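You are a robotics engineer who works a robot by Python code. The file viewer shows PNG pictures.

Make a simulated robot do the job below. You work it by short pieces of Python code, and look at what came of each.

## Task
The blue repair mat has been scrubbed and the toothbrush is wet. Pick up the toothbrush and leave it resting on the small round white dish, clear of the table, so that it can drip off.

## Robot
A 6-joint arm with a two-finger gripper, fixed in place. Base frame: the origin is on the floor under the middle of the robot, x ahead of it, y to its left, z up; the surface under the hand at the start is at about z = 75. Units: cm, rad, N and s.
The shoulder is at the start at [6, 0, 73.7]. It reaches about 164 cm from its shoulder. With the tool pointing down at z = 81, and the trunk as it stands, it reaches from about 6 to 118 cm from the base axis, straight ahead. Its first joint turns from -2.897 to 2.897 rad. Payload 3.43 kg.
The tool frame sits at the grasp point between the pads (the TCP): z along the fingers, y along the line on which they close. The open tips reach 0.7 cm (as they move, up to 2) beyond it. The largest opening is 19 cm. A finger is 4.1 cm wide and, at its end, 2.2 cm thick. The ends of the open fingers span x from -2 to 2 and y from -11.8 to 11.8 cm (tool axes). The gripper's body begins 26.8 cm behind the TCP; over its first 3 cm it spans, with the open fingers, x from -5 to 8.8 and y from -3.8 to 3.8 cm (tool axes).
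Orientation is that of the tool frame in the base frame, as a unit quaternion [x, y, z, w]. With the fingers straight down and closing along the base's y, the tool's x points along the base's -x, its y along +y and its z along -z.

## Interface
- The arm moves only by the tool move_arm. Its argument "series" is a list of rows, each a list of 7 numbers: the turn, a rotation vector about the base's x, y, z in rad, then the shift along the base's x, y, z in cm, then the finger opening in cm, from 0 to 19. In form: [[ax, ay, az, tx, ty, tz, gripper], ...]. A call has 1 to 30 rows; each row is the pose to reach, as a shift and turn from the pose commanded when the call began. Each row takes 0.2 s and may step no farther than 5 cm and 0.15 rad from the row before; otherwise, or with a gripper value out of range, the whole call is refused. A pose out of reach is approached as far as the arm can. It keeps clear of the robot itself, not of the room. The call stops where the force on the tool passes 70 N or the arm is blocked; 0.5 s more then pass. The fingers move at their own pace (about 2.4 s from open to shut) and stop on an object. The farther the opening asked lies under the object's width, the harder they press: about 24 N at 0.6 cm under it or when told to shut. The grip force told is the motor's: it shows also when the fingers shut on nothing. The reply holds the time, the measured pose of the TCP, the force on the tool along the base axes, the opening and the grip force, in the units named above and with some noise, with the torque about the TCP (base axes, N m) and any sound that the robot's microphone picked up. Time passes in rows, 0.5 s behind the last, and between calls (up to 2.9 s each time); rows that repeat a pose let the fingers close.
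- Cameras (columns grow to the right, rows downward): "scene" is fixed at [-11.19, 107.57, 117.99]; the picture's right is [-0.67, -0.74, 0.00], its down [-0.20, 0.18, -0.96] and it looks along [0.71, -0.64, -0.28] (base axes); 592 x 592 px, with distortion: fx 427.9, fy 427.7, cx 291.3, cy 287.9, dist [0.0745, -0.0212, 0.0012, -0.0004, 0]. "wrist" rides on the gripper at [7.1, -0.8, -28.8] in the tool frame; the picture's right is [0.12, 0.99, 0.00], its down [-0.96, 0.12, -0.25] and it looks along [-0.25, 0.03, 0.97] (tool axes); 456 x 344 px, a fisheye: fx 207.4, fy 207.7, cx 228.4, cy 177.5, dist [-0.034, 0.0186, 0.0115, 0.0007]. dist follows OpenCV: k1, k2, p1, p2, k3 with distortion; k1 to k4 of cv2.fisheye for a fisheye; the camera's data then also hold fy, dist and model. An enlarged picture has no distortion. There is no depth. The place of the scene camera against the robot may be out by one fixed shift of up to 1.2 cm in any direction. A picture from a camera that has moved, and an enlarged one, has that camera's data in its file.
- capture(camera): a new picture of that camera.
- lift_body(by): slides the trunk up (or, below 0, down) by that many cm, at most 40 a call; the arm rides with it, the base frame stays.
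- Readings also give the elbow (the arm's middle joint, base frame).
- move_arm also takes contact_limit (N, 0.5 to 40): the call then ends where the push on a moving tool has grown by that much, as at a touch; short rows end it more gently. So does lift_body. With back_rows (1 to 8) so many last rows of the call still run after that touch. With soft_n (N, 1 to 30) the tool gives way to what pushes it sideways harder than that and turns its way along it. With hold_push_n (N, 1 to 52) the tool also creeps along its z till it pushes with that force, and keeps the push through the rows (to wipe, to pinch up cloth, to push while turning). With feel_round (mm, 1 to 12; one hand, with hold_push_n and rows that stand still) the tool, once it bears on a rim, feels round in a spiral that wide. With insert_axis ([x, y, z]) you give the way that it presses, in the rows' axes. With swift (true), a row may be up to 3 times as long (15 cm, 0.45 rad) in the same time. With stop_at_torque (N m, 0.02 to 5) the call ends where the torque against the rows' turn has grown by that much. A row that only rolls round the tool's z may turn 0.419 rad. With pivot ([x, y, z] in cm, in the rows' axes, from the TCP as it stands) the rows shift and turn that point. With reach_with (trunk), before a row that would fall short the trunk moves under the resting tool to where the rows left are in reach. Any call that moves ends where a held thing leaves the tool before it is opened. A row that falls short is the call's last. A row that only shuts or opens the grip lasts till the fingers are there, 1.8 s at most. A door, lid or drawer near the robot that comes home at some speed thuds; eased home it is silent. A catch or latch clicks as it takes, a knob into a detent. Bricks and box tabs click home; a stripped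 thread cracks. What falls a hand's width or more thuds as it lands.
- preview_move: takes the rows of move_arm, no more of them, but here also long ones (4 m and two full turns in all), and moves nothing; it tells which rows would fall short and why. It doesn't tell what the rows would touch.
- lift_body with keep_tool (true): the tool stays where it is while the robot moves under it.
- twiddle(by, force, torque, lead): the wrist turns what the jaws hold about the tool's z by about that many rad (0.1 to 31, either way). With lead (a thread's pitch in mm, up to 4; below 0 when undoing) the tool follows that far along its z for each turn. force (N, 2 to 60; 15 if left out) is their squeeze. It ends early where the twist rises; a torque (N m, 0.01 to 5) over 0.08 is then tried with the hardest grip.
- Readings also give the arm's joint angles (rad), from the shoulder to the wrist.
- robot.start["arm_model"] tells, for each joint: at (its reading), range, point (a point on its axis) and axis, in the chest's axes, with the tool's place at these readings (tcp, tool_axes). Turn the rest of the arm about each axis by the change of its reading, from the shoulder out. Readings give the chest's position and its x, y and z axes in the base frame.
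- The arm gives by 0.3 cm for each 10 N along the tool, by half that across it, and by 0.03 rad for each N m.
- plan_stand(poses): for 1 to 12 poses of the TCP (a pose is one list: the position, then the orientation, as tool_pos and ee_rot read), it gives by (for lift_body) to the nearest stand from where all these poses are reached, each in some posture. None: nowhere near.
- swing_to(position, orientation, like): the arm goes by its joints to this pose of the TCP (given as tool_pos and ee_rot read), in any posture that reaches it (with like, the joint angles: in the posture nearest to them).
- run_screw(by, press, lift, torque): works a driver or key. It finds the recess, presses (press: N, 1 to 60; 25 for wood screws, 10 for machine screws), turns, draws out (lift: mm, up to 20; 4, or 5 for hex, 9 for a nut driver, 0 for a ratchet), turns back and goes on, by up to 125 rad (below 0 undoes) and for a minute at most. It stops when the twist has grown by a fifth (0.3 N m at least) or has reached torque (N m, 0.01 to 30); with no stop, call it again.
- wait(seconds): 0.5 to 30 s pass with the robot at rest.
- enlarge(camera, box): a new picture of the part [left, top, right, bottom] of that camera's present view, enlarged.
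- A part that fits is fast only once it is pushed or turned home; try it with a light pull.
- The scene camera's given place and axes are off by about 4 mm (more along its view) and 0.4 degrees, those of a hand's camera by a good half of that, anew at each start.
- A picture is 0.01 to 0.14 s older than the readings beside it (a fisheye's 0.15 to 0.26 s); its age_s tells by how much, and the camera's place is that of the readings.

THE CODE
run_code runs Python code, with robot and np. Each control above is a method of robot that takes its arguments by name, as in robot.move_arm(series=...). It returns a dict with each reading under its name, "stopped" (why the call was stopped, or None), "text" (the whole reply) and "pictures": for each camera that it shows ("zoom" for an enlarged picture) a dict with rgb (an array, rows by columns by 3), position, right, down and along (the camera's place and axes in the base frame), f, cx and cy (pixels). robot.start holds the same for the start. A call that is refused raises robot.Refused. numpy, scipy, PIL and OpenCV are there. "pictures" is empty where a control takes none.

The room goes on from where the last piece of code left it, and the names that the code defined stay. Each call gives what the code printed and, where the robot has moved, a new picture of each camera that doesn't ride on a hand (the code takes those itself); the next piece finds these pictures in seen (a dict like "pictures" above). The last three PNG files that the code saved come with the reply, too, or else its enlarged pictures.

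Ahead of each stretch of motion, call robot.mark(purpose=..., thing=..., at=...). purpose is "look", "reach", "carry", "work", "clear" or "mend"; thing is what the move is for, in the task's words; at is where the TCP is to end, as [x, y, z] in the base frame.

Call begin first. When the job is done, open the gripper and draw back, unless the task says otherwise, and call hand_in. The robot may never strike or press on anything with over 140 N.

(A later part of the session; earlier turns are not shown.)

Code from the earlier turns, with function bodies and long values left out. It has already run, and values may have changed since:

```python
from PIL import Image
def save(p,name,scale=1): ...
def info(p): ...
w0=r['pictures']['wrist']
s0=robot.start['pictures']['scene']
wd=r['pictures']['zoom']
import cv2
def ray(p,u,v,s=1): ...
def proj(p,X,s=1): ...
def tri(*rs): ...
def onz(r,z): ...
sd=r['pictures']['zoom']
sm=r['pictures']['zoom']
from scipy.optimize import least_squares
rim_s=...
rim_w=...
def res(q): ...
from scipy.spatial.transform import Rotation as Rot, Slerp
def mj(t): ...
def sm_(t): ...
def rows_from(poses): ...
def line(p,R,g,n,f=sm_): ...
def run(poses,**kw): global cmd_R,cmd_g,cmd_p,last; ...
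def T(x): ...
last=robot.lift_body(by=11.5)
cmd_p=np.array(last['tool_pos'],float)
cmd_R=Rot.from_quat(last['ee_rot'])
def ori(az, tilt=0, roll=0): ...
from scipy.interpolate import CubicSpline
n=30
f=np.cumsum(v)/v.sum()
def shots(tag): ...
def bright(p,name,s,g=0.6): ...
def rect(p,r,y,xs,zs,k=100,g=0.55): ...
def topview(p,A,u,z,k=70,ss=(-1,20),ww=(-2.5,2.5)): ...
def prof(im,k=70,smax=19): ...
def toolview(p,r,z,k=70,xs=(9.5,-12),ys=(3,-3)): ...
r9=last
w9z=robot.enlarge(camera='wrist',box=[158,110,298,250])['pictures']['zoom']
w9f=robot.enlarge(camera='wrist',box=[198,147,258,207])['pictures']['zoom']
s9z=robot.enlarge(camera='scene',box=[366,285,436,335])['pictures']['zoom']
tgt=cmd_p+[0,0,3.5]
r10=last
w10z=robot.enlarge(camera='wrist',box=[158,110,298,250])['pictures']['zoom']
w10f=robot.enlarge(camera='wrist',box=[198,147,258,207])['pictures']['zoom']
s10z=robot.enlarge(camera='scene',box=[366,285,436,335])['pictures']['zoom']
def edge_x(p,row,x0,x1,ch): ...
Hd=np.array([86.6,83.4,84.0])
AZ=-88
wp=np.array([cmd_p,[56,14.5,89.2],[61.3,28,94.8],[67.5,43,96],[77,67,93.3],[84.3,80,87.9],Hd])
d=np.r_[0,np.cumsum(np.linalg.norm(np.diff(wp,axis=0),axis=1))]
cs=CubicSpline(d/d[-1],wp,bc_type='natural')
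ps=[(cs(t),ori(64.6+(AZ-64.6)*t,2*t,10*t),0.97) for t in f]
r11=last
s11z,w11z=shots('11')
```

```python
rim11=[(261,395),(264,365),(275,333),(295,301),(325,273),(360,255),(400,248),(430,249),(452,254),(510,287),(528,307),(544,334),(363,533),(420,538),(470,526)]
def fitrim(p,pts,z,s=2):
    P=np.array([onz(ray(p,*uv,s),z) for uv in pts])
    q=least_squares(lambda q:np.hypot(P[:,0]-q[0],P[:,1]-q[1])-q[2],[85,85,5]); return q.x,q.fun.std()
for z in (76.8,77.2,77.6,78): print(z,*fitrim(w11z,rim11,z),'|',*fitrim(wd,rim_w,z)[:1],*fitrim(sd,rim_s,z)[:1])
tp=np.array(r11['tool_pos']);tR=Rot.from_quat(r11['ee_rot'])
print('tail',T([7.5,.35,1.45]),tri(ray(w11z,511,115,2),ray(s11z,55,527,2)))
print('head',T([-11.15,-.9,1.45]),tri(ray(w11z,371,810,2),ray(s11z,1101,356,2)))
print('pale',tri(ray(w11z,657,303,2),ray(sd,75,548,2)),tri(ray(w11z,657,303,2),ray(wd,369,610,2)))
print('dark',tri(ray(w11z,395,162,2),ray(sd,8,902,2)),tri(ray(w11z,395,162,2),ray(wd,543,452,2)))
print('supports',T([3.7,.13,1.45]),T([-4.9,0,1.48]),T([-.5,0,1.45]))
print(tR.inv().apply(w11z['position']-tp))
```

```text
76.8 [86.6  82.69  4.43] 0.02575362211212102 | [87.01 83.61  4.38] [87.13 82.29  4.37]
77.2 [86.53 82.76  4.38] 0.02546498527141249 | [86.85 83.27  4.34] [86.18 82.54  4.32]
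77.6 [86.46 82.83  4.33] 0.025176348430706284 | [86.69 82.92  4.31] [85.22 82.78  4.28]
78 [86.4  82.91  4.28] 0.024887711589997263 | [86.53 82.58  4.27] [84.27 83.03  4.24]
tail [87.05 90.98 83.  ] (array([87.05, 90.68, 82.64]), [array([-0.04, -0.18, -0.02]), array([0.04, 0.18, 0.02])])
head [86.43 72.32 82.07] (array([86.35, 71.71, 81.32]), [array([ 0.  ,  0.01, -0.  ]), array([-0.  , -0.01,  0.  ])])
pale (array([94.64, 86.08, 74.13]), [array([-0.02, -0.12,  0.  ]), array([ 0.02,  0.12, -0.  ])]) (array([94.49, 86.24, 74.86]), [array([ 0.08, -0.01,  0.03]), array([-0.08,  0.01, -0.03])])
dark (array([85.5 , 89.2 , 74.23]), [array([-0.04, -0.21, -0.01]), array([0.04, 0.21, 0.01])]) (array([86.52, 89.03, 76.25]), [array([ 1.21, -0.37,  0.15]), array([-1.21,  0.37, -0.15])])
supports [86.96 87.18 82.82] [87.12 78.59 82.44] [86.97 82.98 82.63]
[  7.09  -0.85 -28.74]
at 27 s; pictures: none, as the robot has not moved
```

```python
Rp=ori(AZ,1.4,5)
off=cmd_p-np.array(r11['tool_pos'])
P=np.array([86.92,82.8,78.1])-Rp.apply([-0.5,0,1.45])+off; print(P)
ps=line(P+[0,0,0.7],Rp,0.97,8,f=lambda t:t)
ps+=[(P+[0,0,dz],Rp,0.97) for dz in (0.45,0.3,0.18,0.08,-0.02,-0.12,-0.22,-0.32,-0.42,-0.52)]
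pv=robot.preview_move(series=rows_from(ps))['text']; print(pv)
if 'every row' in pv:
    robot.mark(purpose='carry',thing='toothbrush',at=[float(x) for x in P])
    run(ps,contact_limit=1.5); r12=last
    s12z,w12z=shots('12')
    Image.fromarray(np.concatenate([toolview(w11z,r11,1.3),toolview(w12z,r12,1.3)],0)).save('tv.png')
```

```text
[86.68 83.24 79.48]
every row is in reach
time: 29.8
tool_pos: [86.75, 83.16, 79.86]
ee_rot: [0.695, 0.717, 0.04, 0.024]
wrist_force: [-1.0, -0.2, -0.2]
moment: [0.02, 0.01, 0.03]
width: 1.17
grasp_force: 9.5
joint angles: [-0.817, 0.969, 0.0, 0.7, -0.049, 1.393, 2.363]
elbow: [47.91, 44.4, 121.48]
joints allow a turn about the tool's z of: [0.524, -5.236]
trunk travel left (down, up): [-22.7, 1.3]
chest position: [0.08, 0.07, 85.15]
chest axes: [[1.0, 0.0, -0.0001], [0.0, 1.0, -0.0005], [0.0001, 0.0005, 1.0]]
stopped in row 12: the force on the tool changed by as much as was asked; the commanded pose now lies on the row's line, as far along as the tool got
at 30 s; pictures: scene, s12.png, w12z.png, tv.png
```

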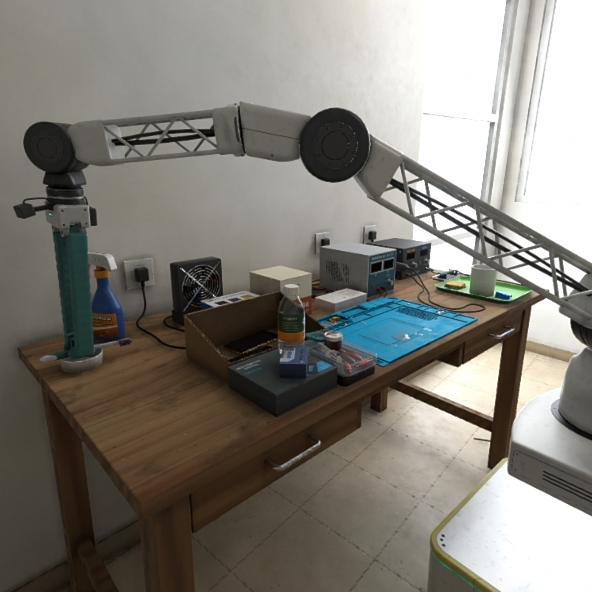

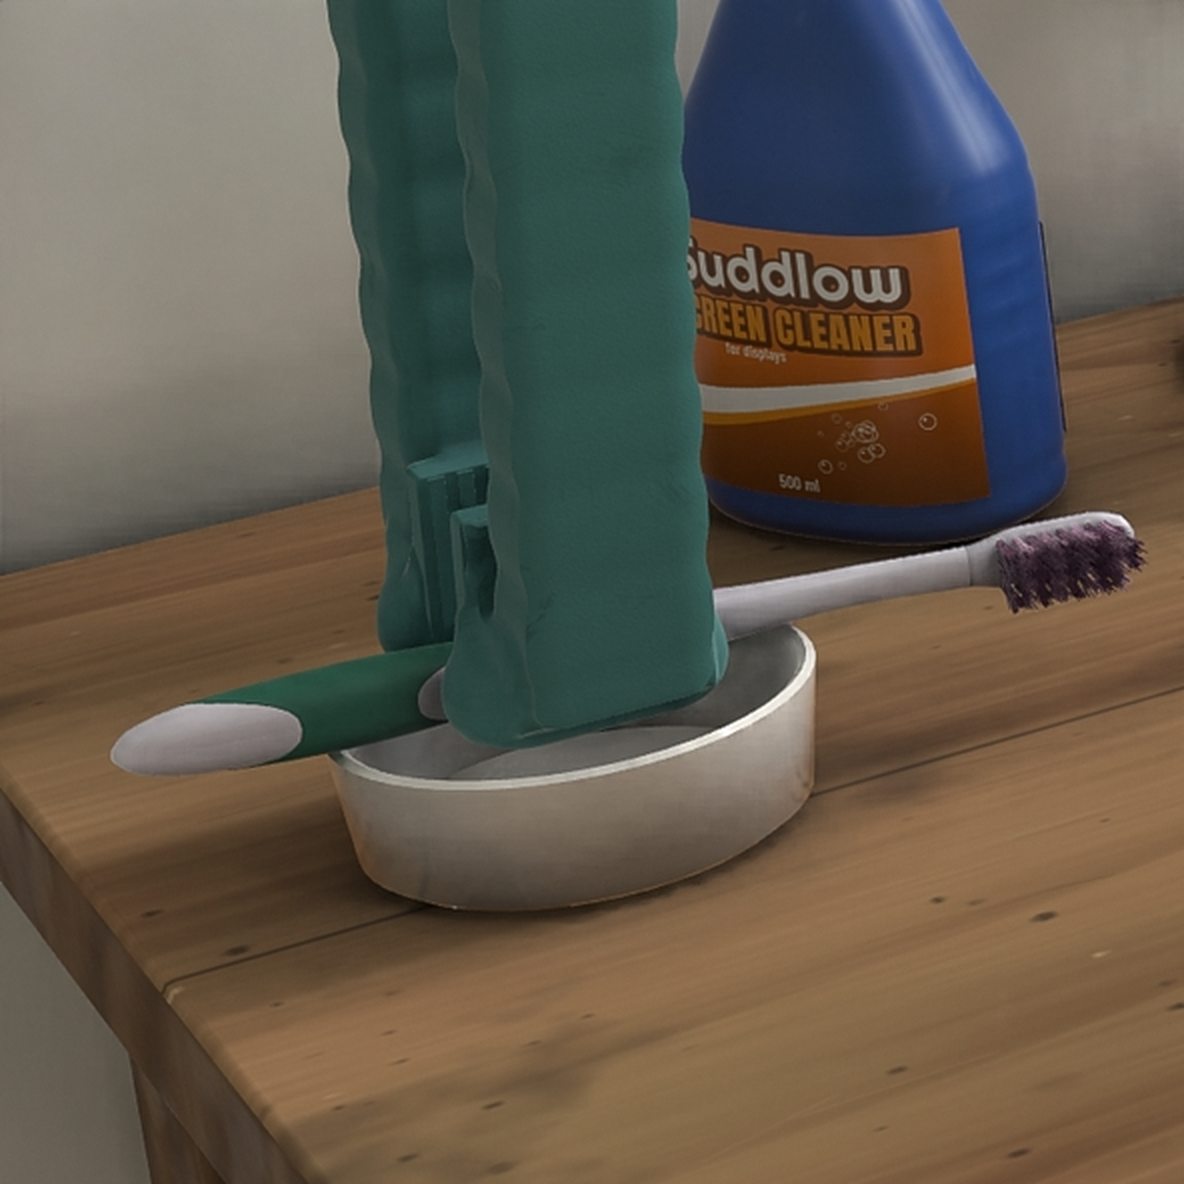

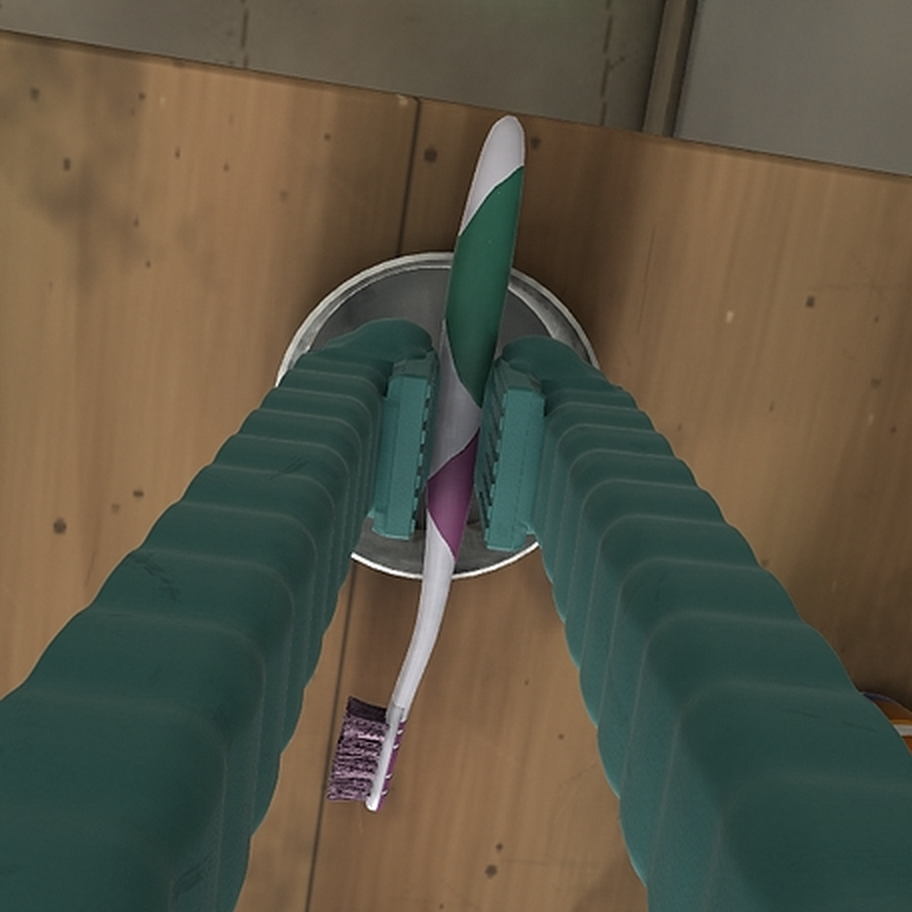

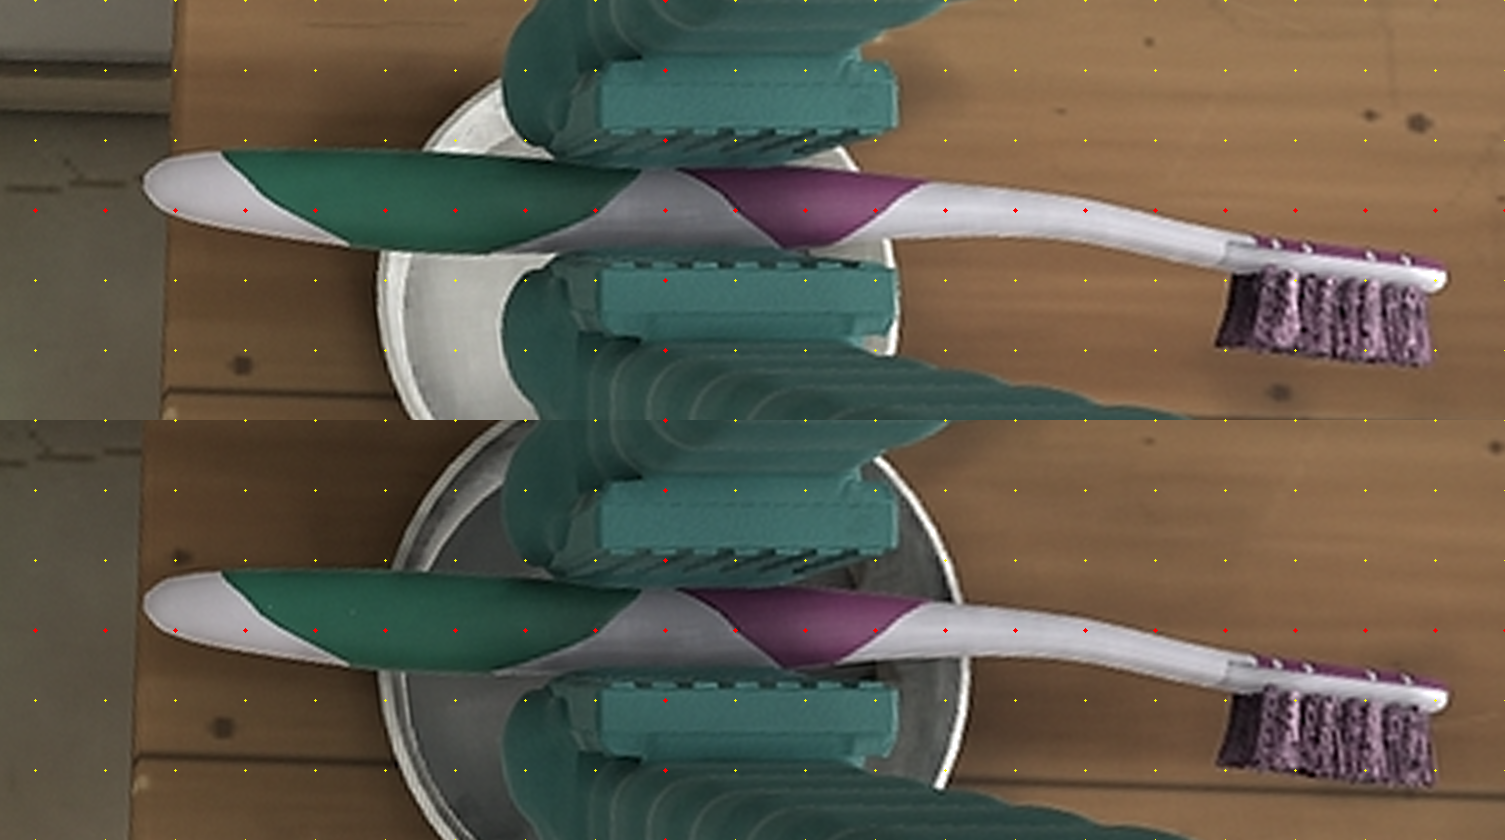

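```python
robot.mark(purpose='clear',thing='toothbrush',at=[float(x) for x in cmd_p])
run([(cmd_p.copy(),cmd_R,2.1)]); r13=last
s13z,w13z=shots('13')
Image.fromarray(np.concatenate([toolview(w12z,r12,1.3),toolview(w13z,r13,1.3)],0)).save('tv.png')
```

```text
time: 30.6
tool_pos: [86.62, 83.12, 79.6]
ee_rot: [0.695, 0.717, 0.04, 0.024]
wrist_force: [-0.2, -0.2, -0.3]
mean force: [-0.21, 0.01, 0.24]
moment: [-0.01, -0.02, 0.0]
width: 2.08
grasp_force: 0.1
joint angles: [-0.817, 0.97, 0.0, 0.698, -0.049, 1.393, 2.363]
elbow: [47.67, 44.82, 121.23]
joints allow a turn about the tool's z of: [0.524, -5.236]
trunk travel left (down, up): [-22.7, 1.3]
chest position: [0.08, 0.07, 85.15]
chest axes: [[1.0, 0.0, -0.0001], [0.0, 1.0, -0.0005], [0.0001, 0.0005, 1.0]]
at 31 s; pictures: scene, s13.png, w13z.png, tv.png
```

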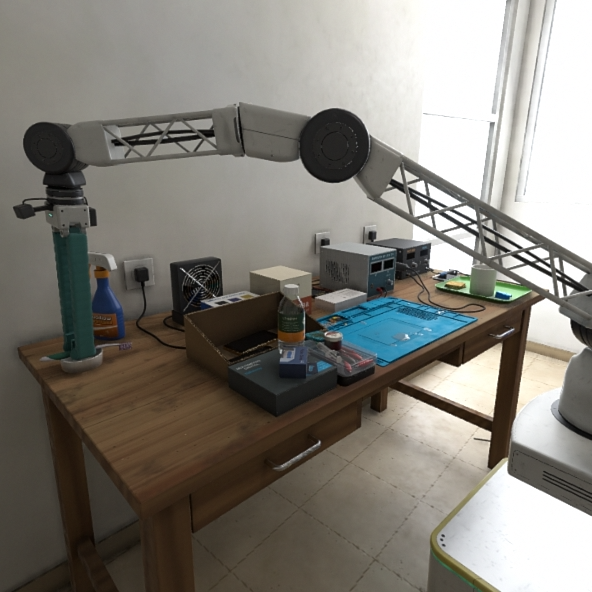

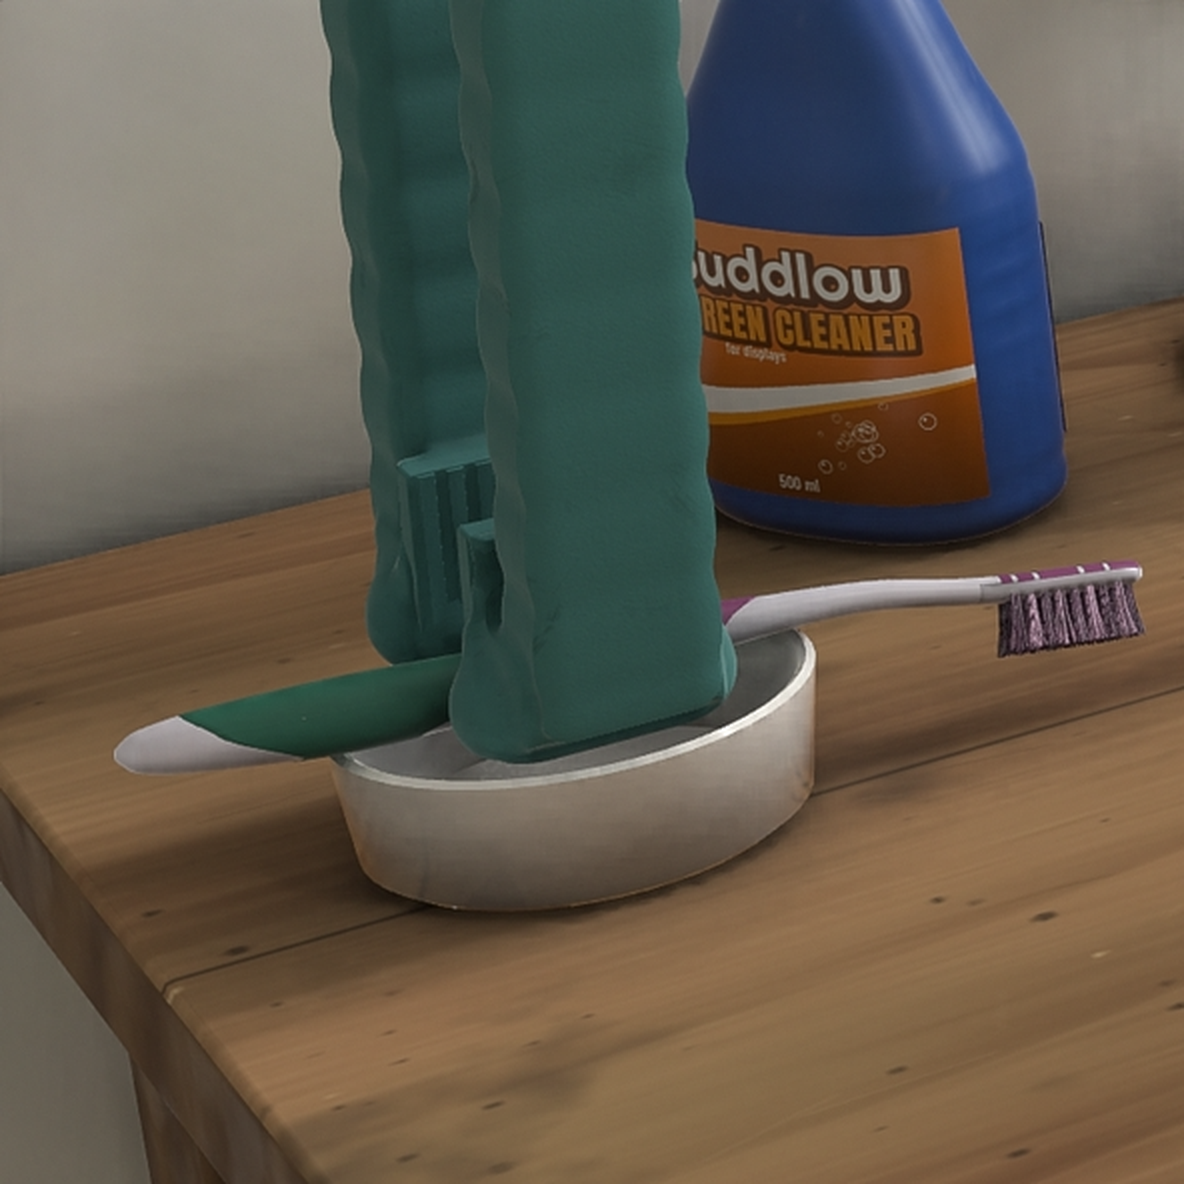

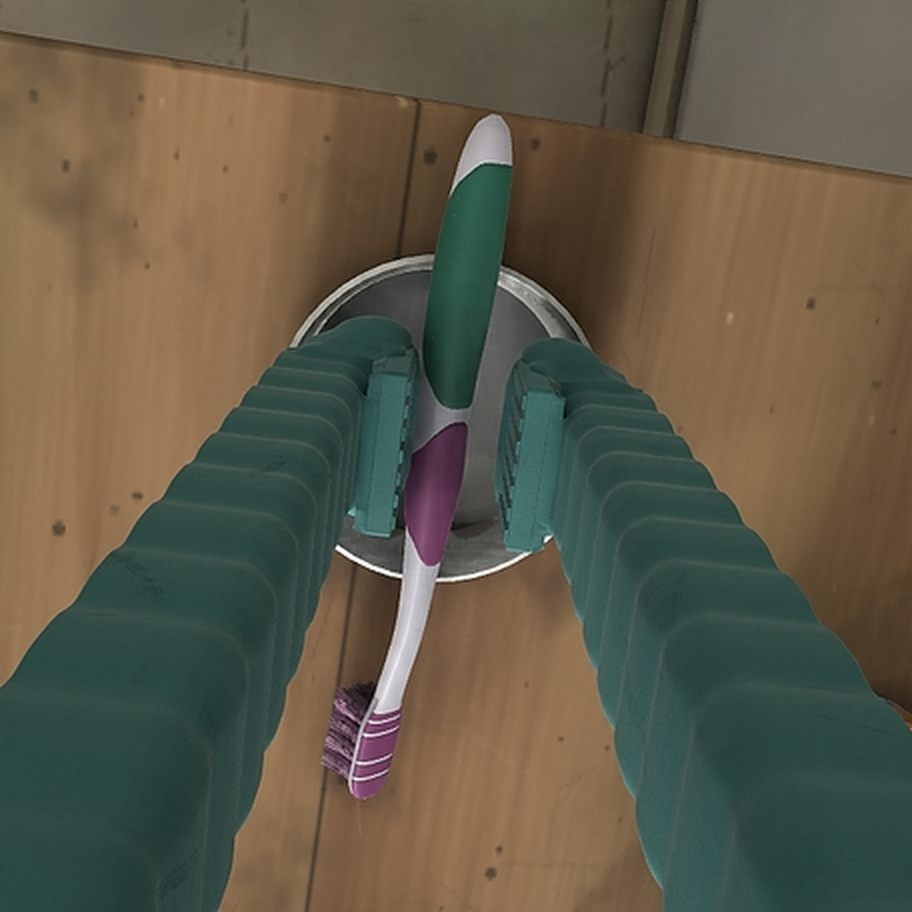

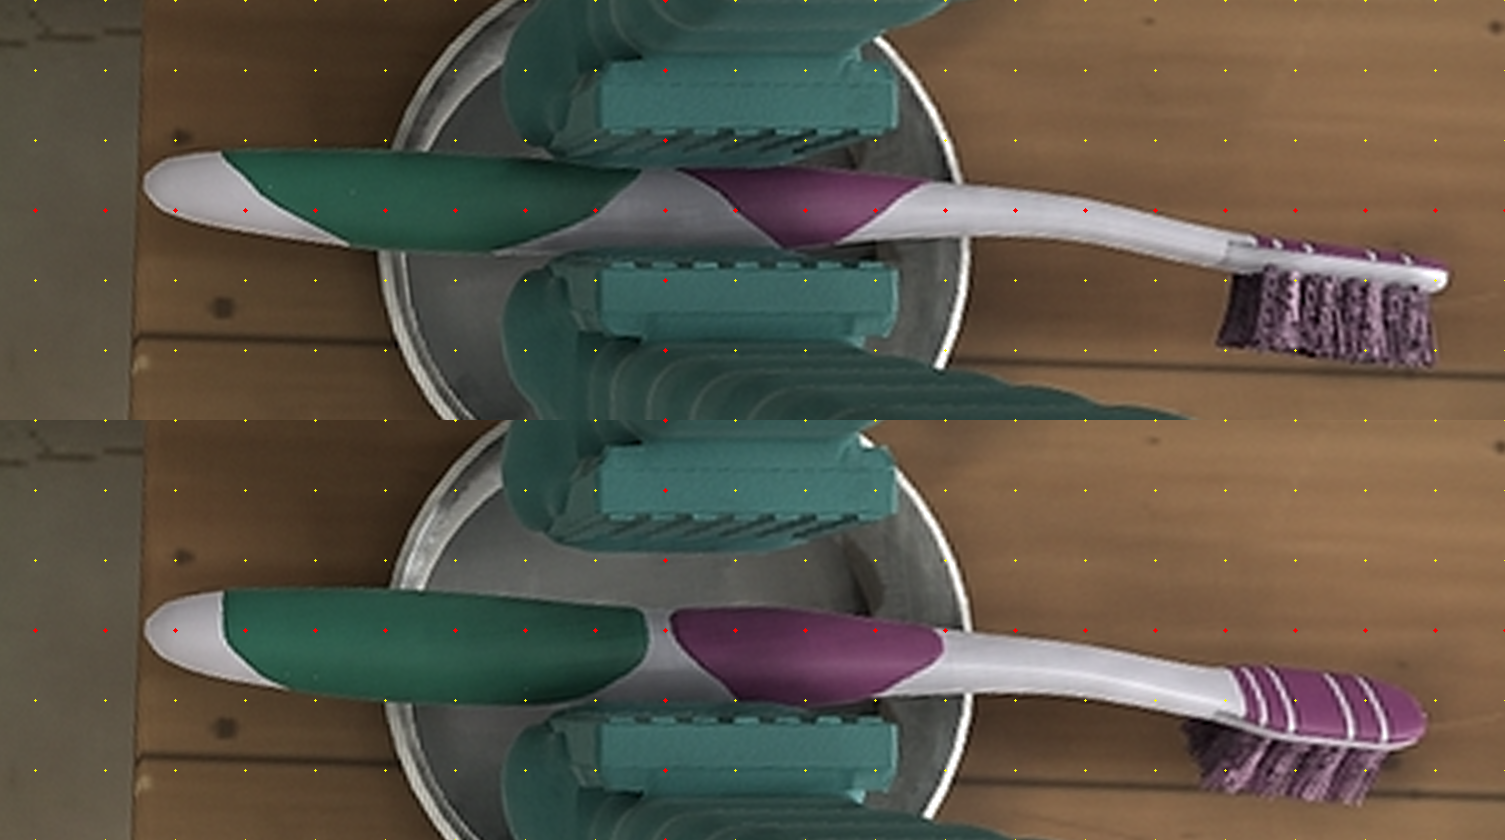

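```python
p0=cmd_p.copy()
steps=[(-0.08,0.08,2.1),(-0.18,0.17,2.1),(-0.28,0.27,2.1),(-0.38,0.38,2.1),(-0.48,0.5,2.1),(-0.58,0.65,2.1),(-0.68,0.85,2.5),(-0.78,1.15,3.0),(-0.86,1.6,3.5),(-0.95,2.3,4.2),(-1.1,3.3,5)]
ps=[(p0+[dx,0,dz],cmd_R,g) for dx,dz,g in steps]
for dx,dy,dz,g in [(-1.5,-.3,4.8,6),(-2.3,-1,6.8,7),(-3.5,-2.2,9,8),(-5,-3.6,11.2,8),(-6.4,-5,13,8),(-7.5,-6.1,14.3,8),(-8.2,-6.8,15.1,8),(-8.4,-7,15.3,8)]:
    ps.append((p0+[dx,dy,dz],cmd_R,g))
pv=robot.preview_move(series=rows_from(ps))['text']; print(pv)
if 'every row' in pv:
    robot.mark(purpose='clear',thing='toothbrush',at=[float(x) for x in ps[-1][0]])
    run(ps); r14=last
    s14z=robot.enlarge(camera='scene',box=[30,310,145,390])['pictures']['zoom']; bright(s14z,'s14.png',2,0.75)
    w14=robot.capture(camera='wrist')['pictures']['wrist']; save(w14,'w14.png',2)
    c=proj(w14,[86.5,81.5,77.6])[0]
    w14z=robot.enlarge(camera='wrist',box=[int(c[0]-55),int(c[1]-55),int(c[0]+55),int(c[1]+55)])['pictures']['zoom']; save(w14z,'w14z.png',2)
```

```text
every row is in reach
time: 34.8
tool_pos: [78.45, 75.81, 95.03]
ee_rot: [0.695, 0.717, 0.042, 0.024]
wrist_force: [-0.3, -0.1, 0.5]
moment: [0.0, 0.03, 0.0]
width: 7.96
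grasp_force: 0.0
joint angles: [-0.829, 0.714, 0.0, 0.932, -0.051, 1.412, 2.374]
elbow: [39.42, 36.72, 135.62]
joints allow a turn about the tool's z of: [0.524, -5.236]
trunk travel left (down, up): [-22.7, 1.3]
chest position: [0.08, 0.07, 85.15]
chest axes: [[1.0, 0.0, -0.0001], [0.0, 1.0, -0.0004], [0.0001, 0.0004, 1.0]]
at 35 s; pictures: scene, s14.png, w14.png, w14z.png
```

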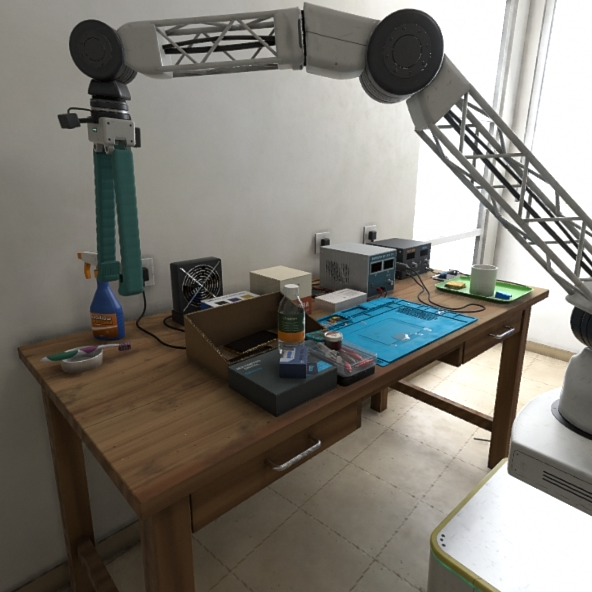

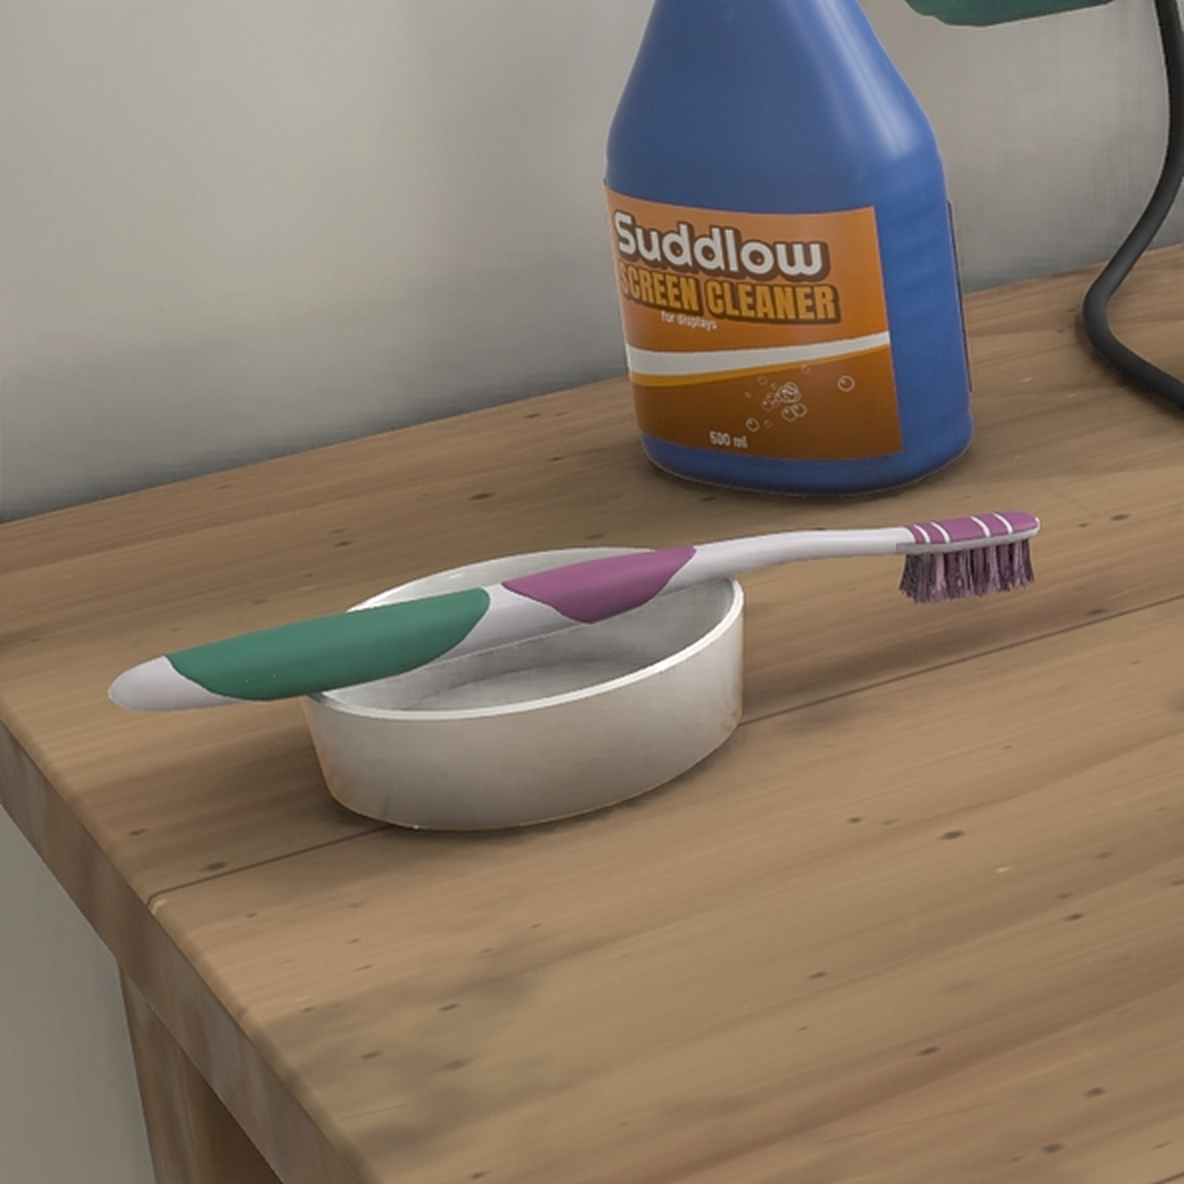

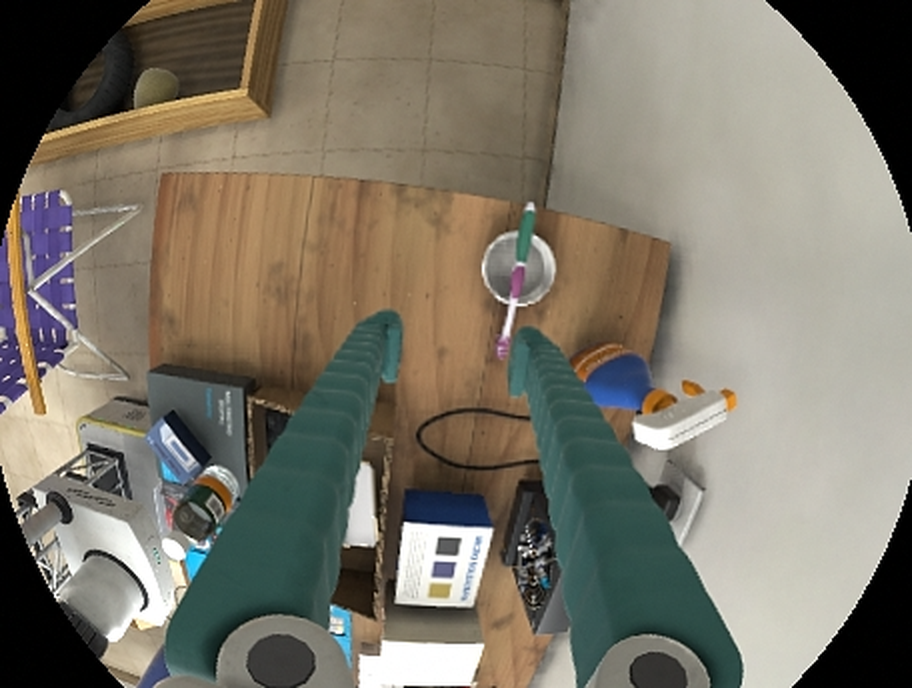

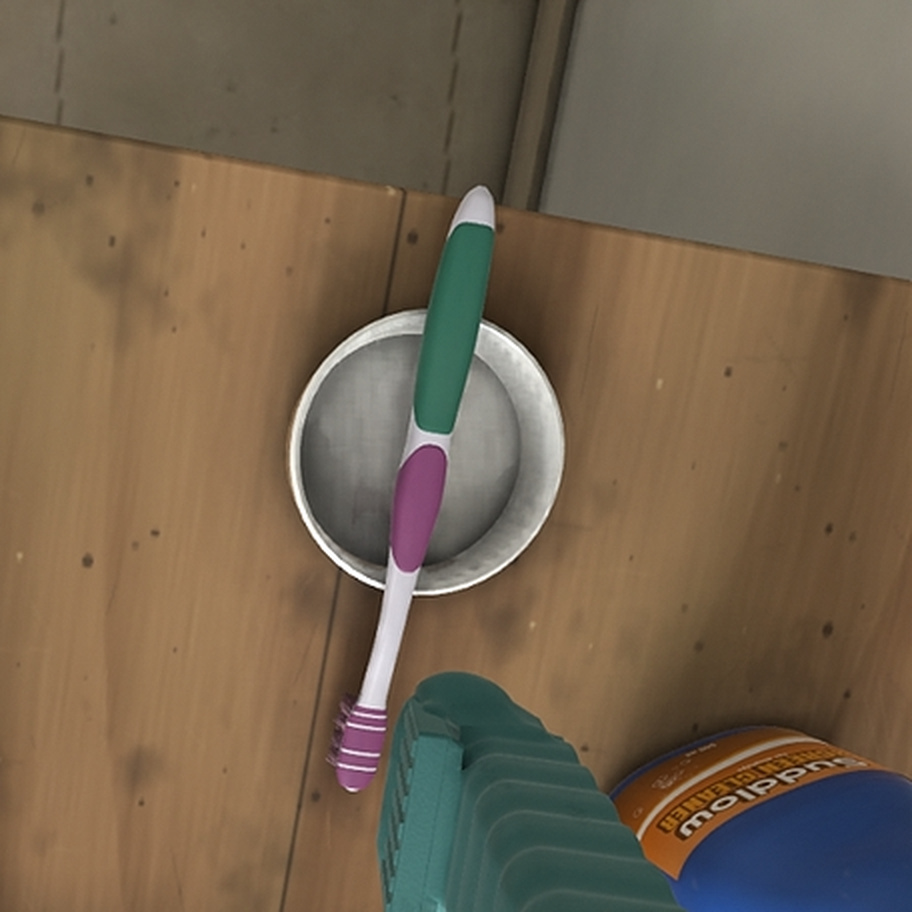

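```python
s15z=robot.enlarge(camera='scene',box=[30,310,145,390])['pictures']['zoom']
def g_(p): 
    a=cv2.GaussianBlur(np.asarray(p['rgb']).astype(np.float32).mean(2),(0,0),1.2); return a/a.mean()*100
print('max diff',np.abs(g_(s15z)-g_(s14z))[240:370,40:540].max())
hd,_=tri(ray(w14z,352,792,2),ray(s14z,1040,523,2)); print('head tip',hd)
o,dv=ray(s14z,1030,586,2); print('bristle bottom',o+dv*((hd[0]-0.7)-o[0])/dv[0])
print('table',tri(ray(w14z,660,384,2),ray(sd,75,548,2))[0],tri(ray(w14z,316,796,2),ray(s14z,1119,517,2))[0],tri(ray(w14z,87,560,2),ray(s14z,950,835,2)))
s15h=robot.enlarge(camera='scene',box=[92,330,142,370])['pictures']['zoom']; bright(s15h,'s15h.png',2,0.75)
s15=robot.capture(camera='scene')['pictures']['scene']
Image.fromarray(np.concatenate([np.asarray(s0['rgb'])[220:440],np.asarray(s15['rgb'])[220:440]],0).astype(np.uint8)).resize((1184,880),Image.LANCZOS).save('ba.png')
```

```text
max diff 1.2204704
head tip [86.16 71.66 76.47]
bristle bottom [85.46 72.11 75.34]
table [94.53 86.17 74.22] [84.8  70.92 76.67] (array([76.58, 77.77, 74.39]), [array([-0.06, -0.2 ,  0.02]), array([ 0.06,  0.2 , -0.02])])
at 35 s; pictures: s15h.png, ba.png
```

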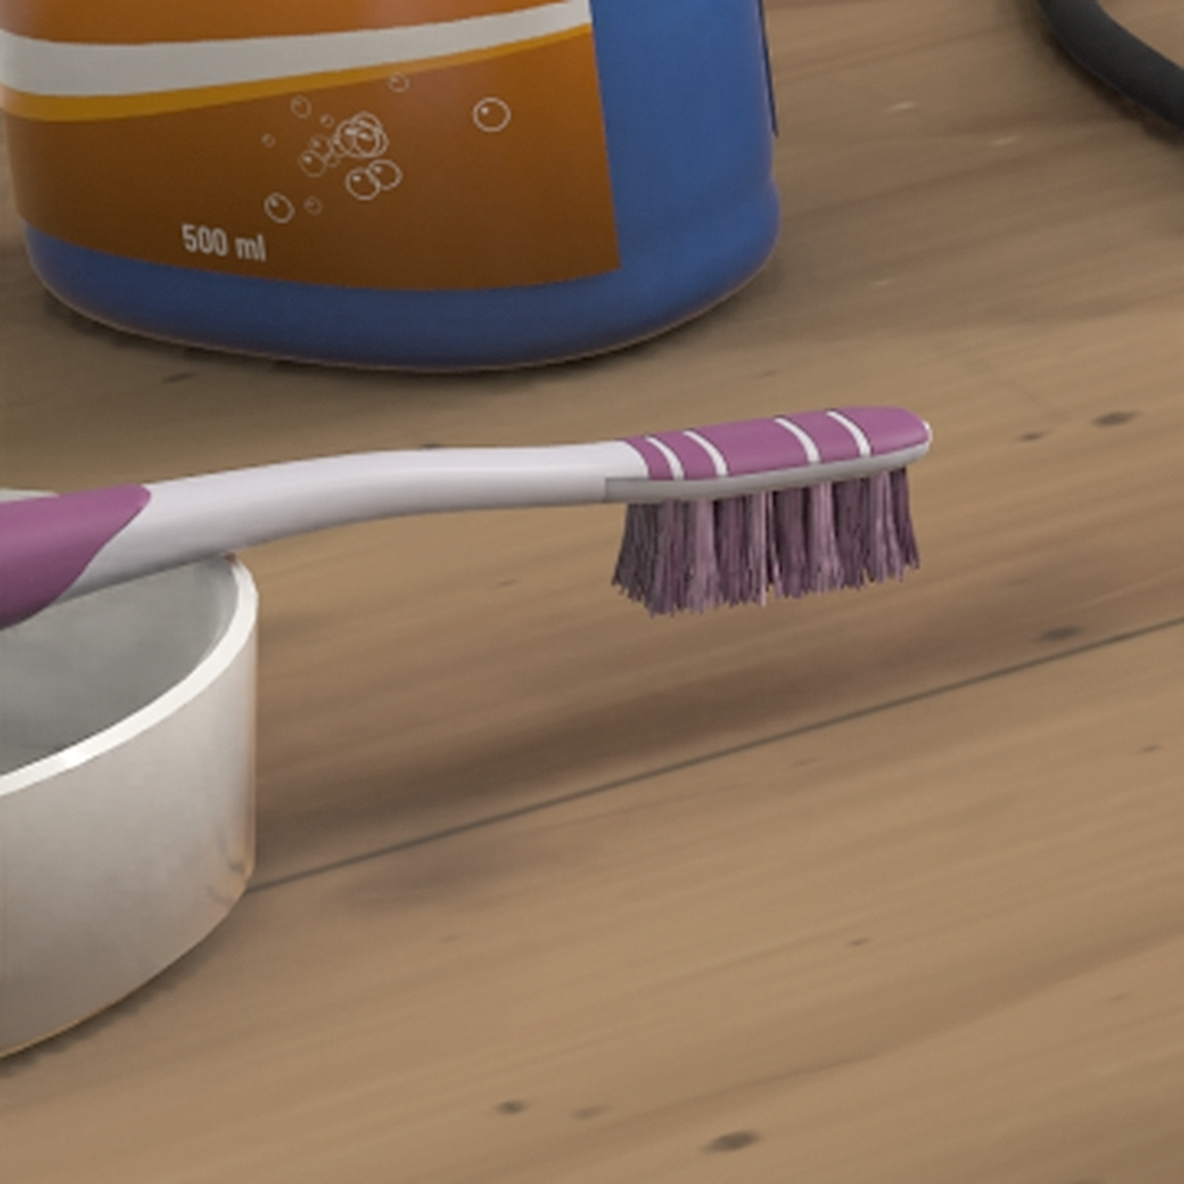

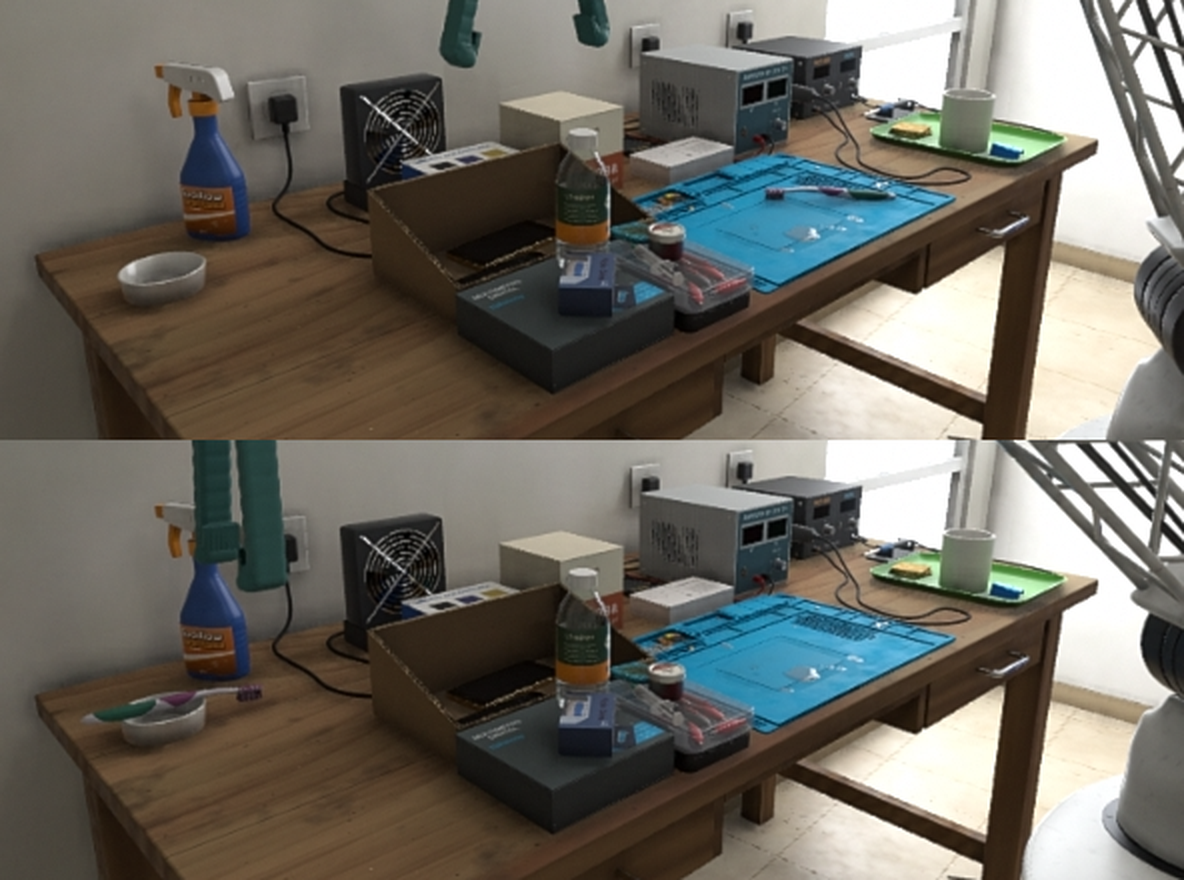

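Request:
hand_in()

```text
Handed in.
```

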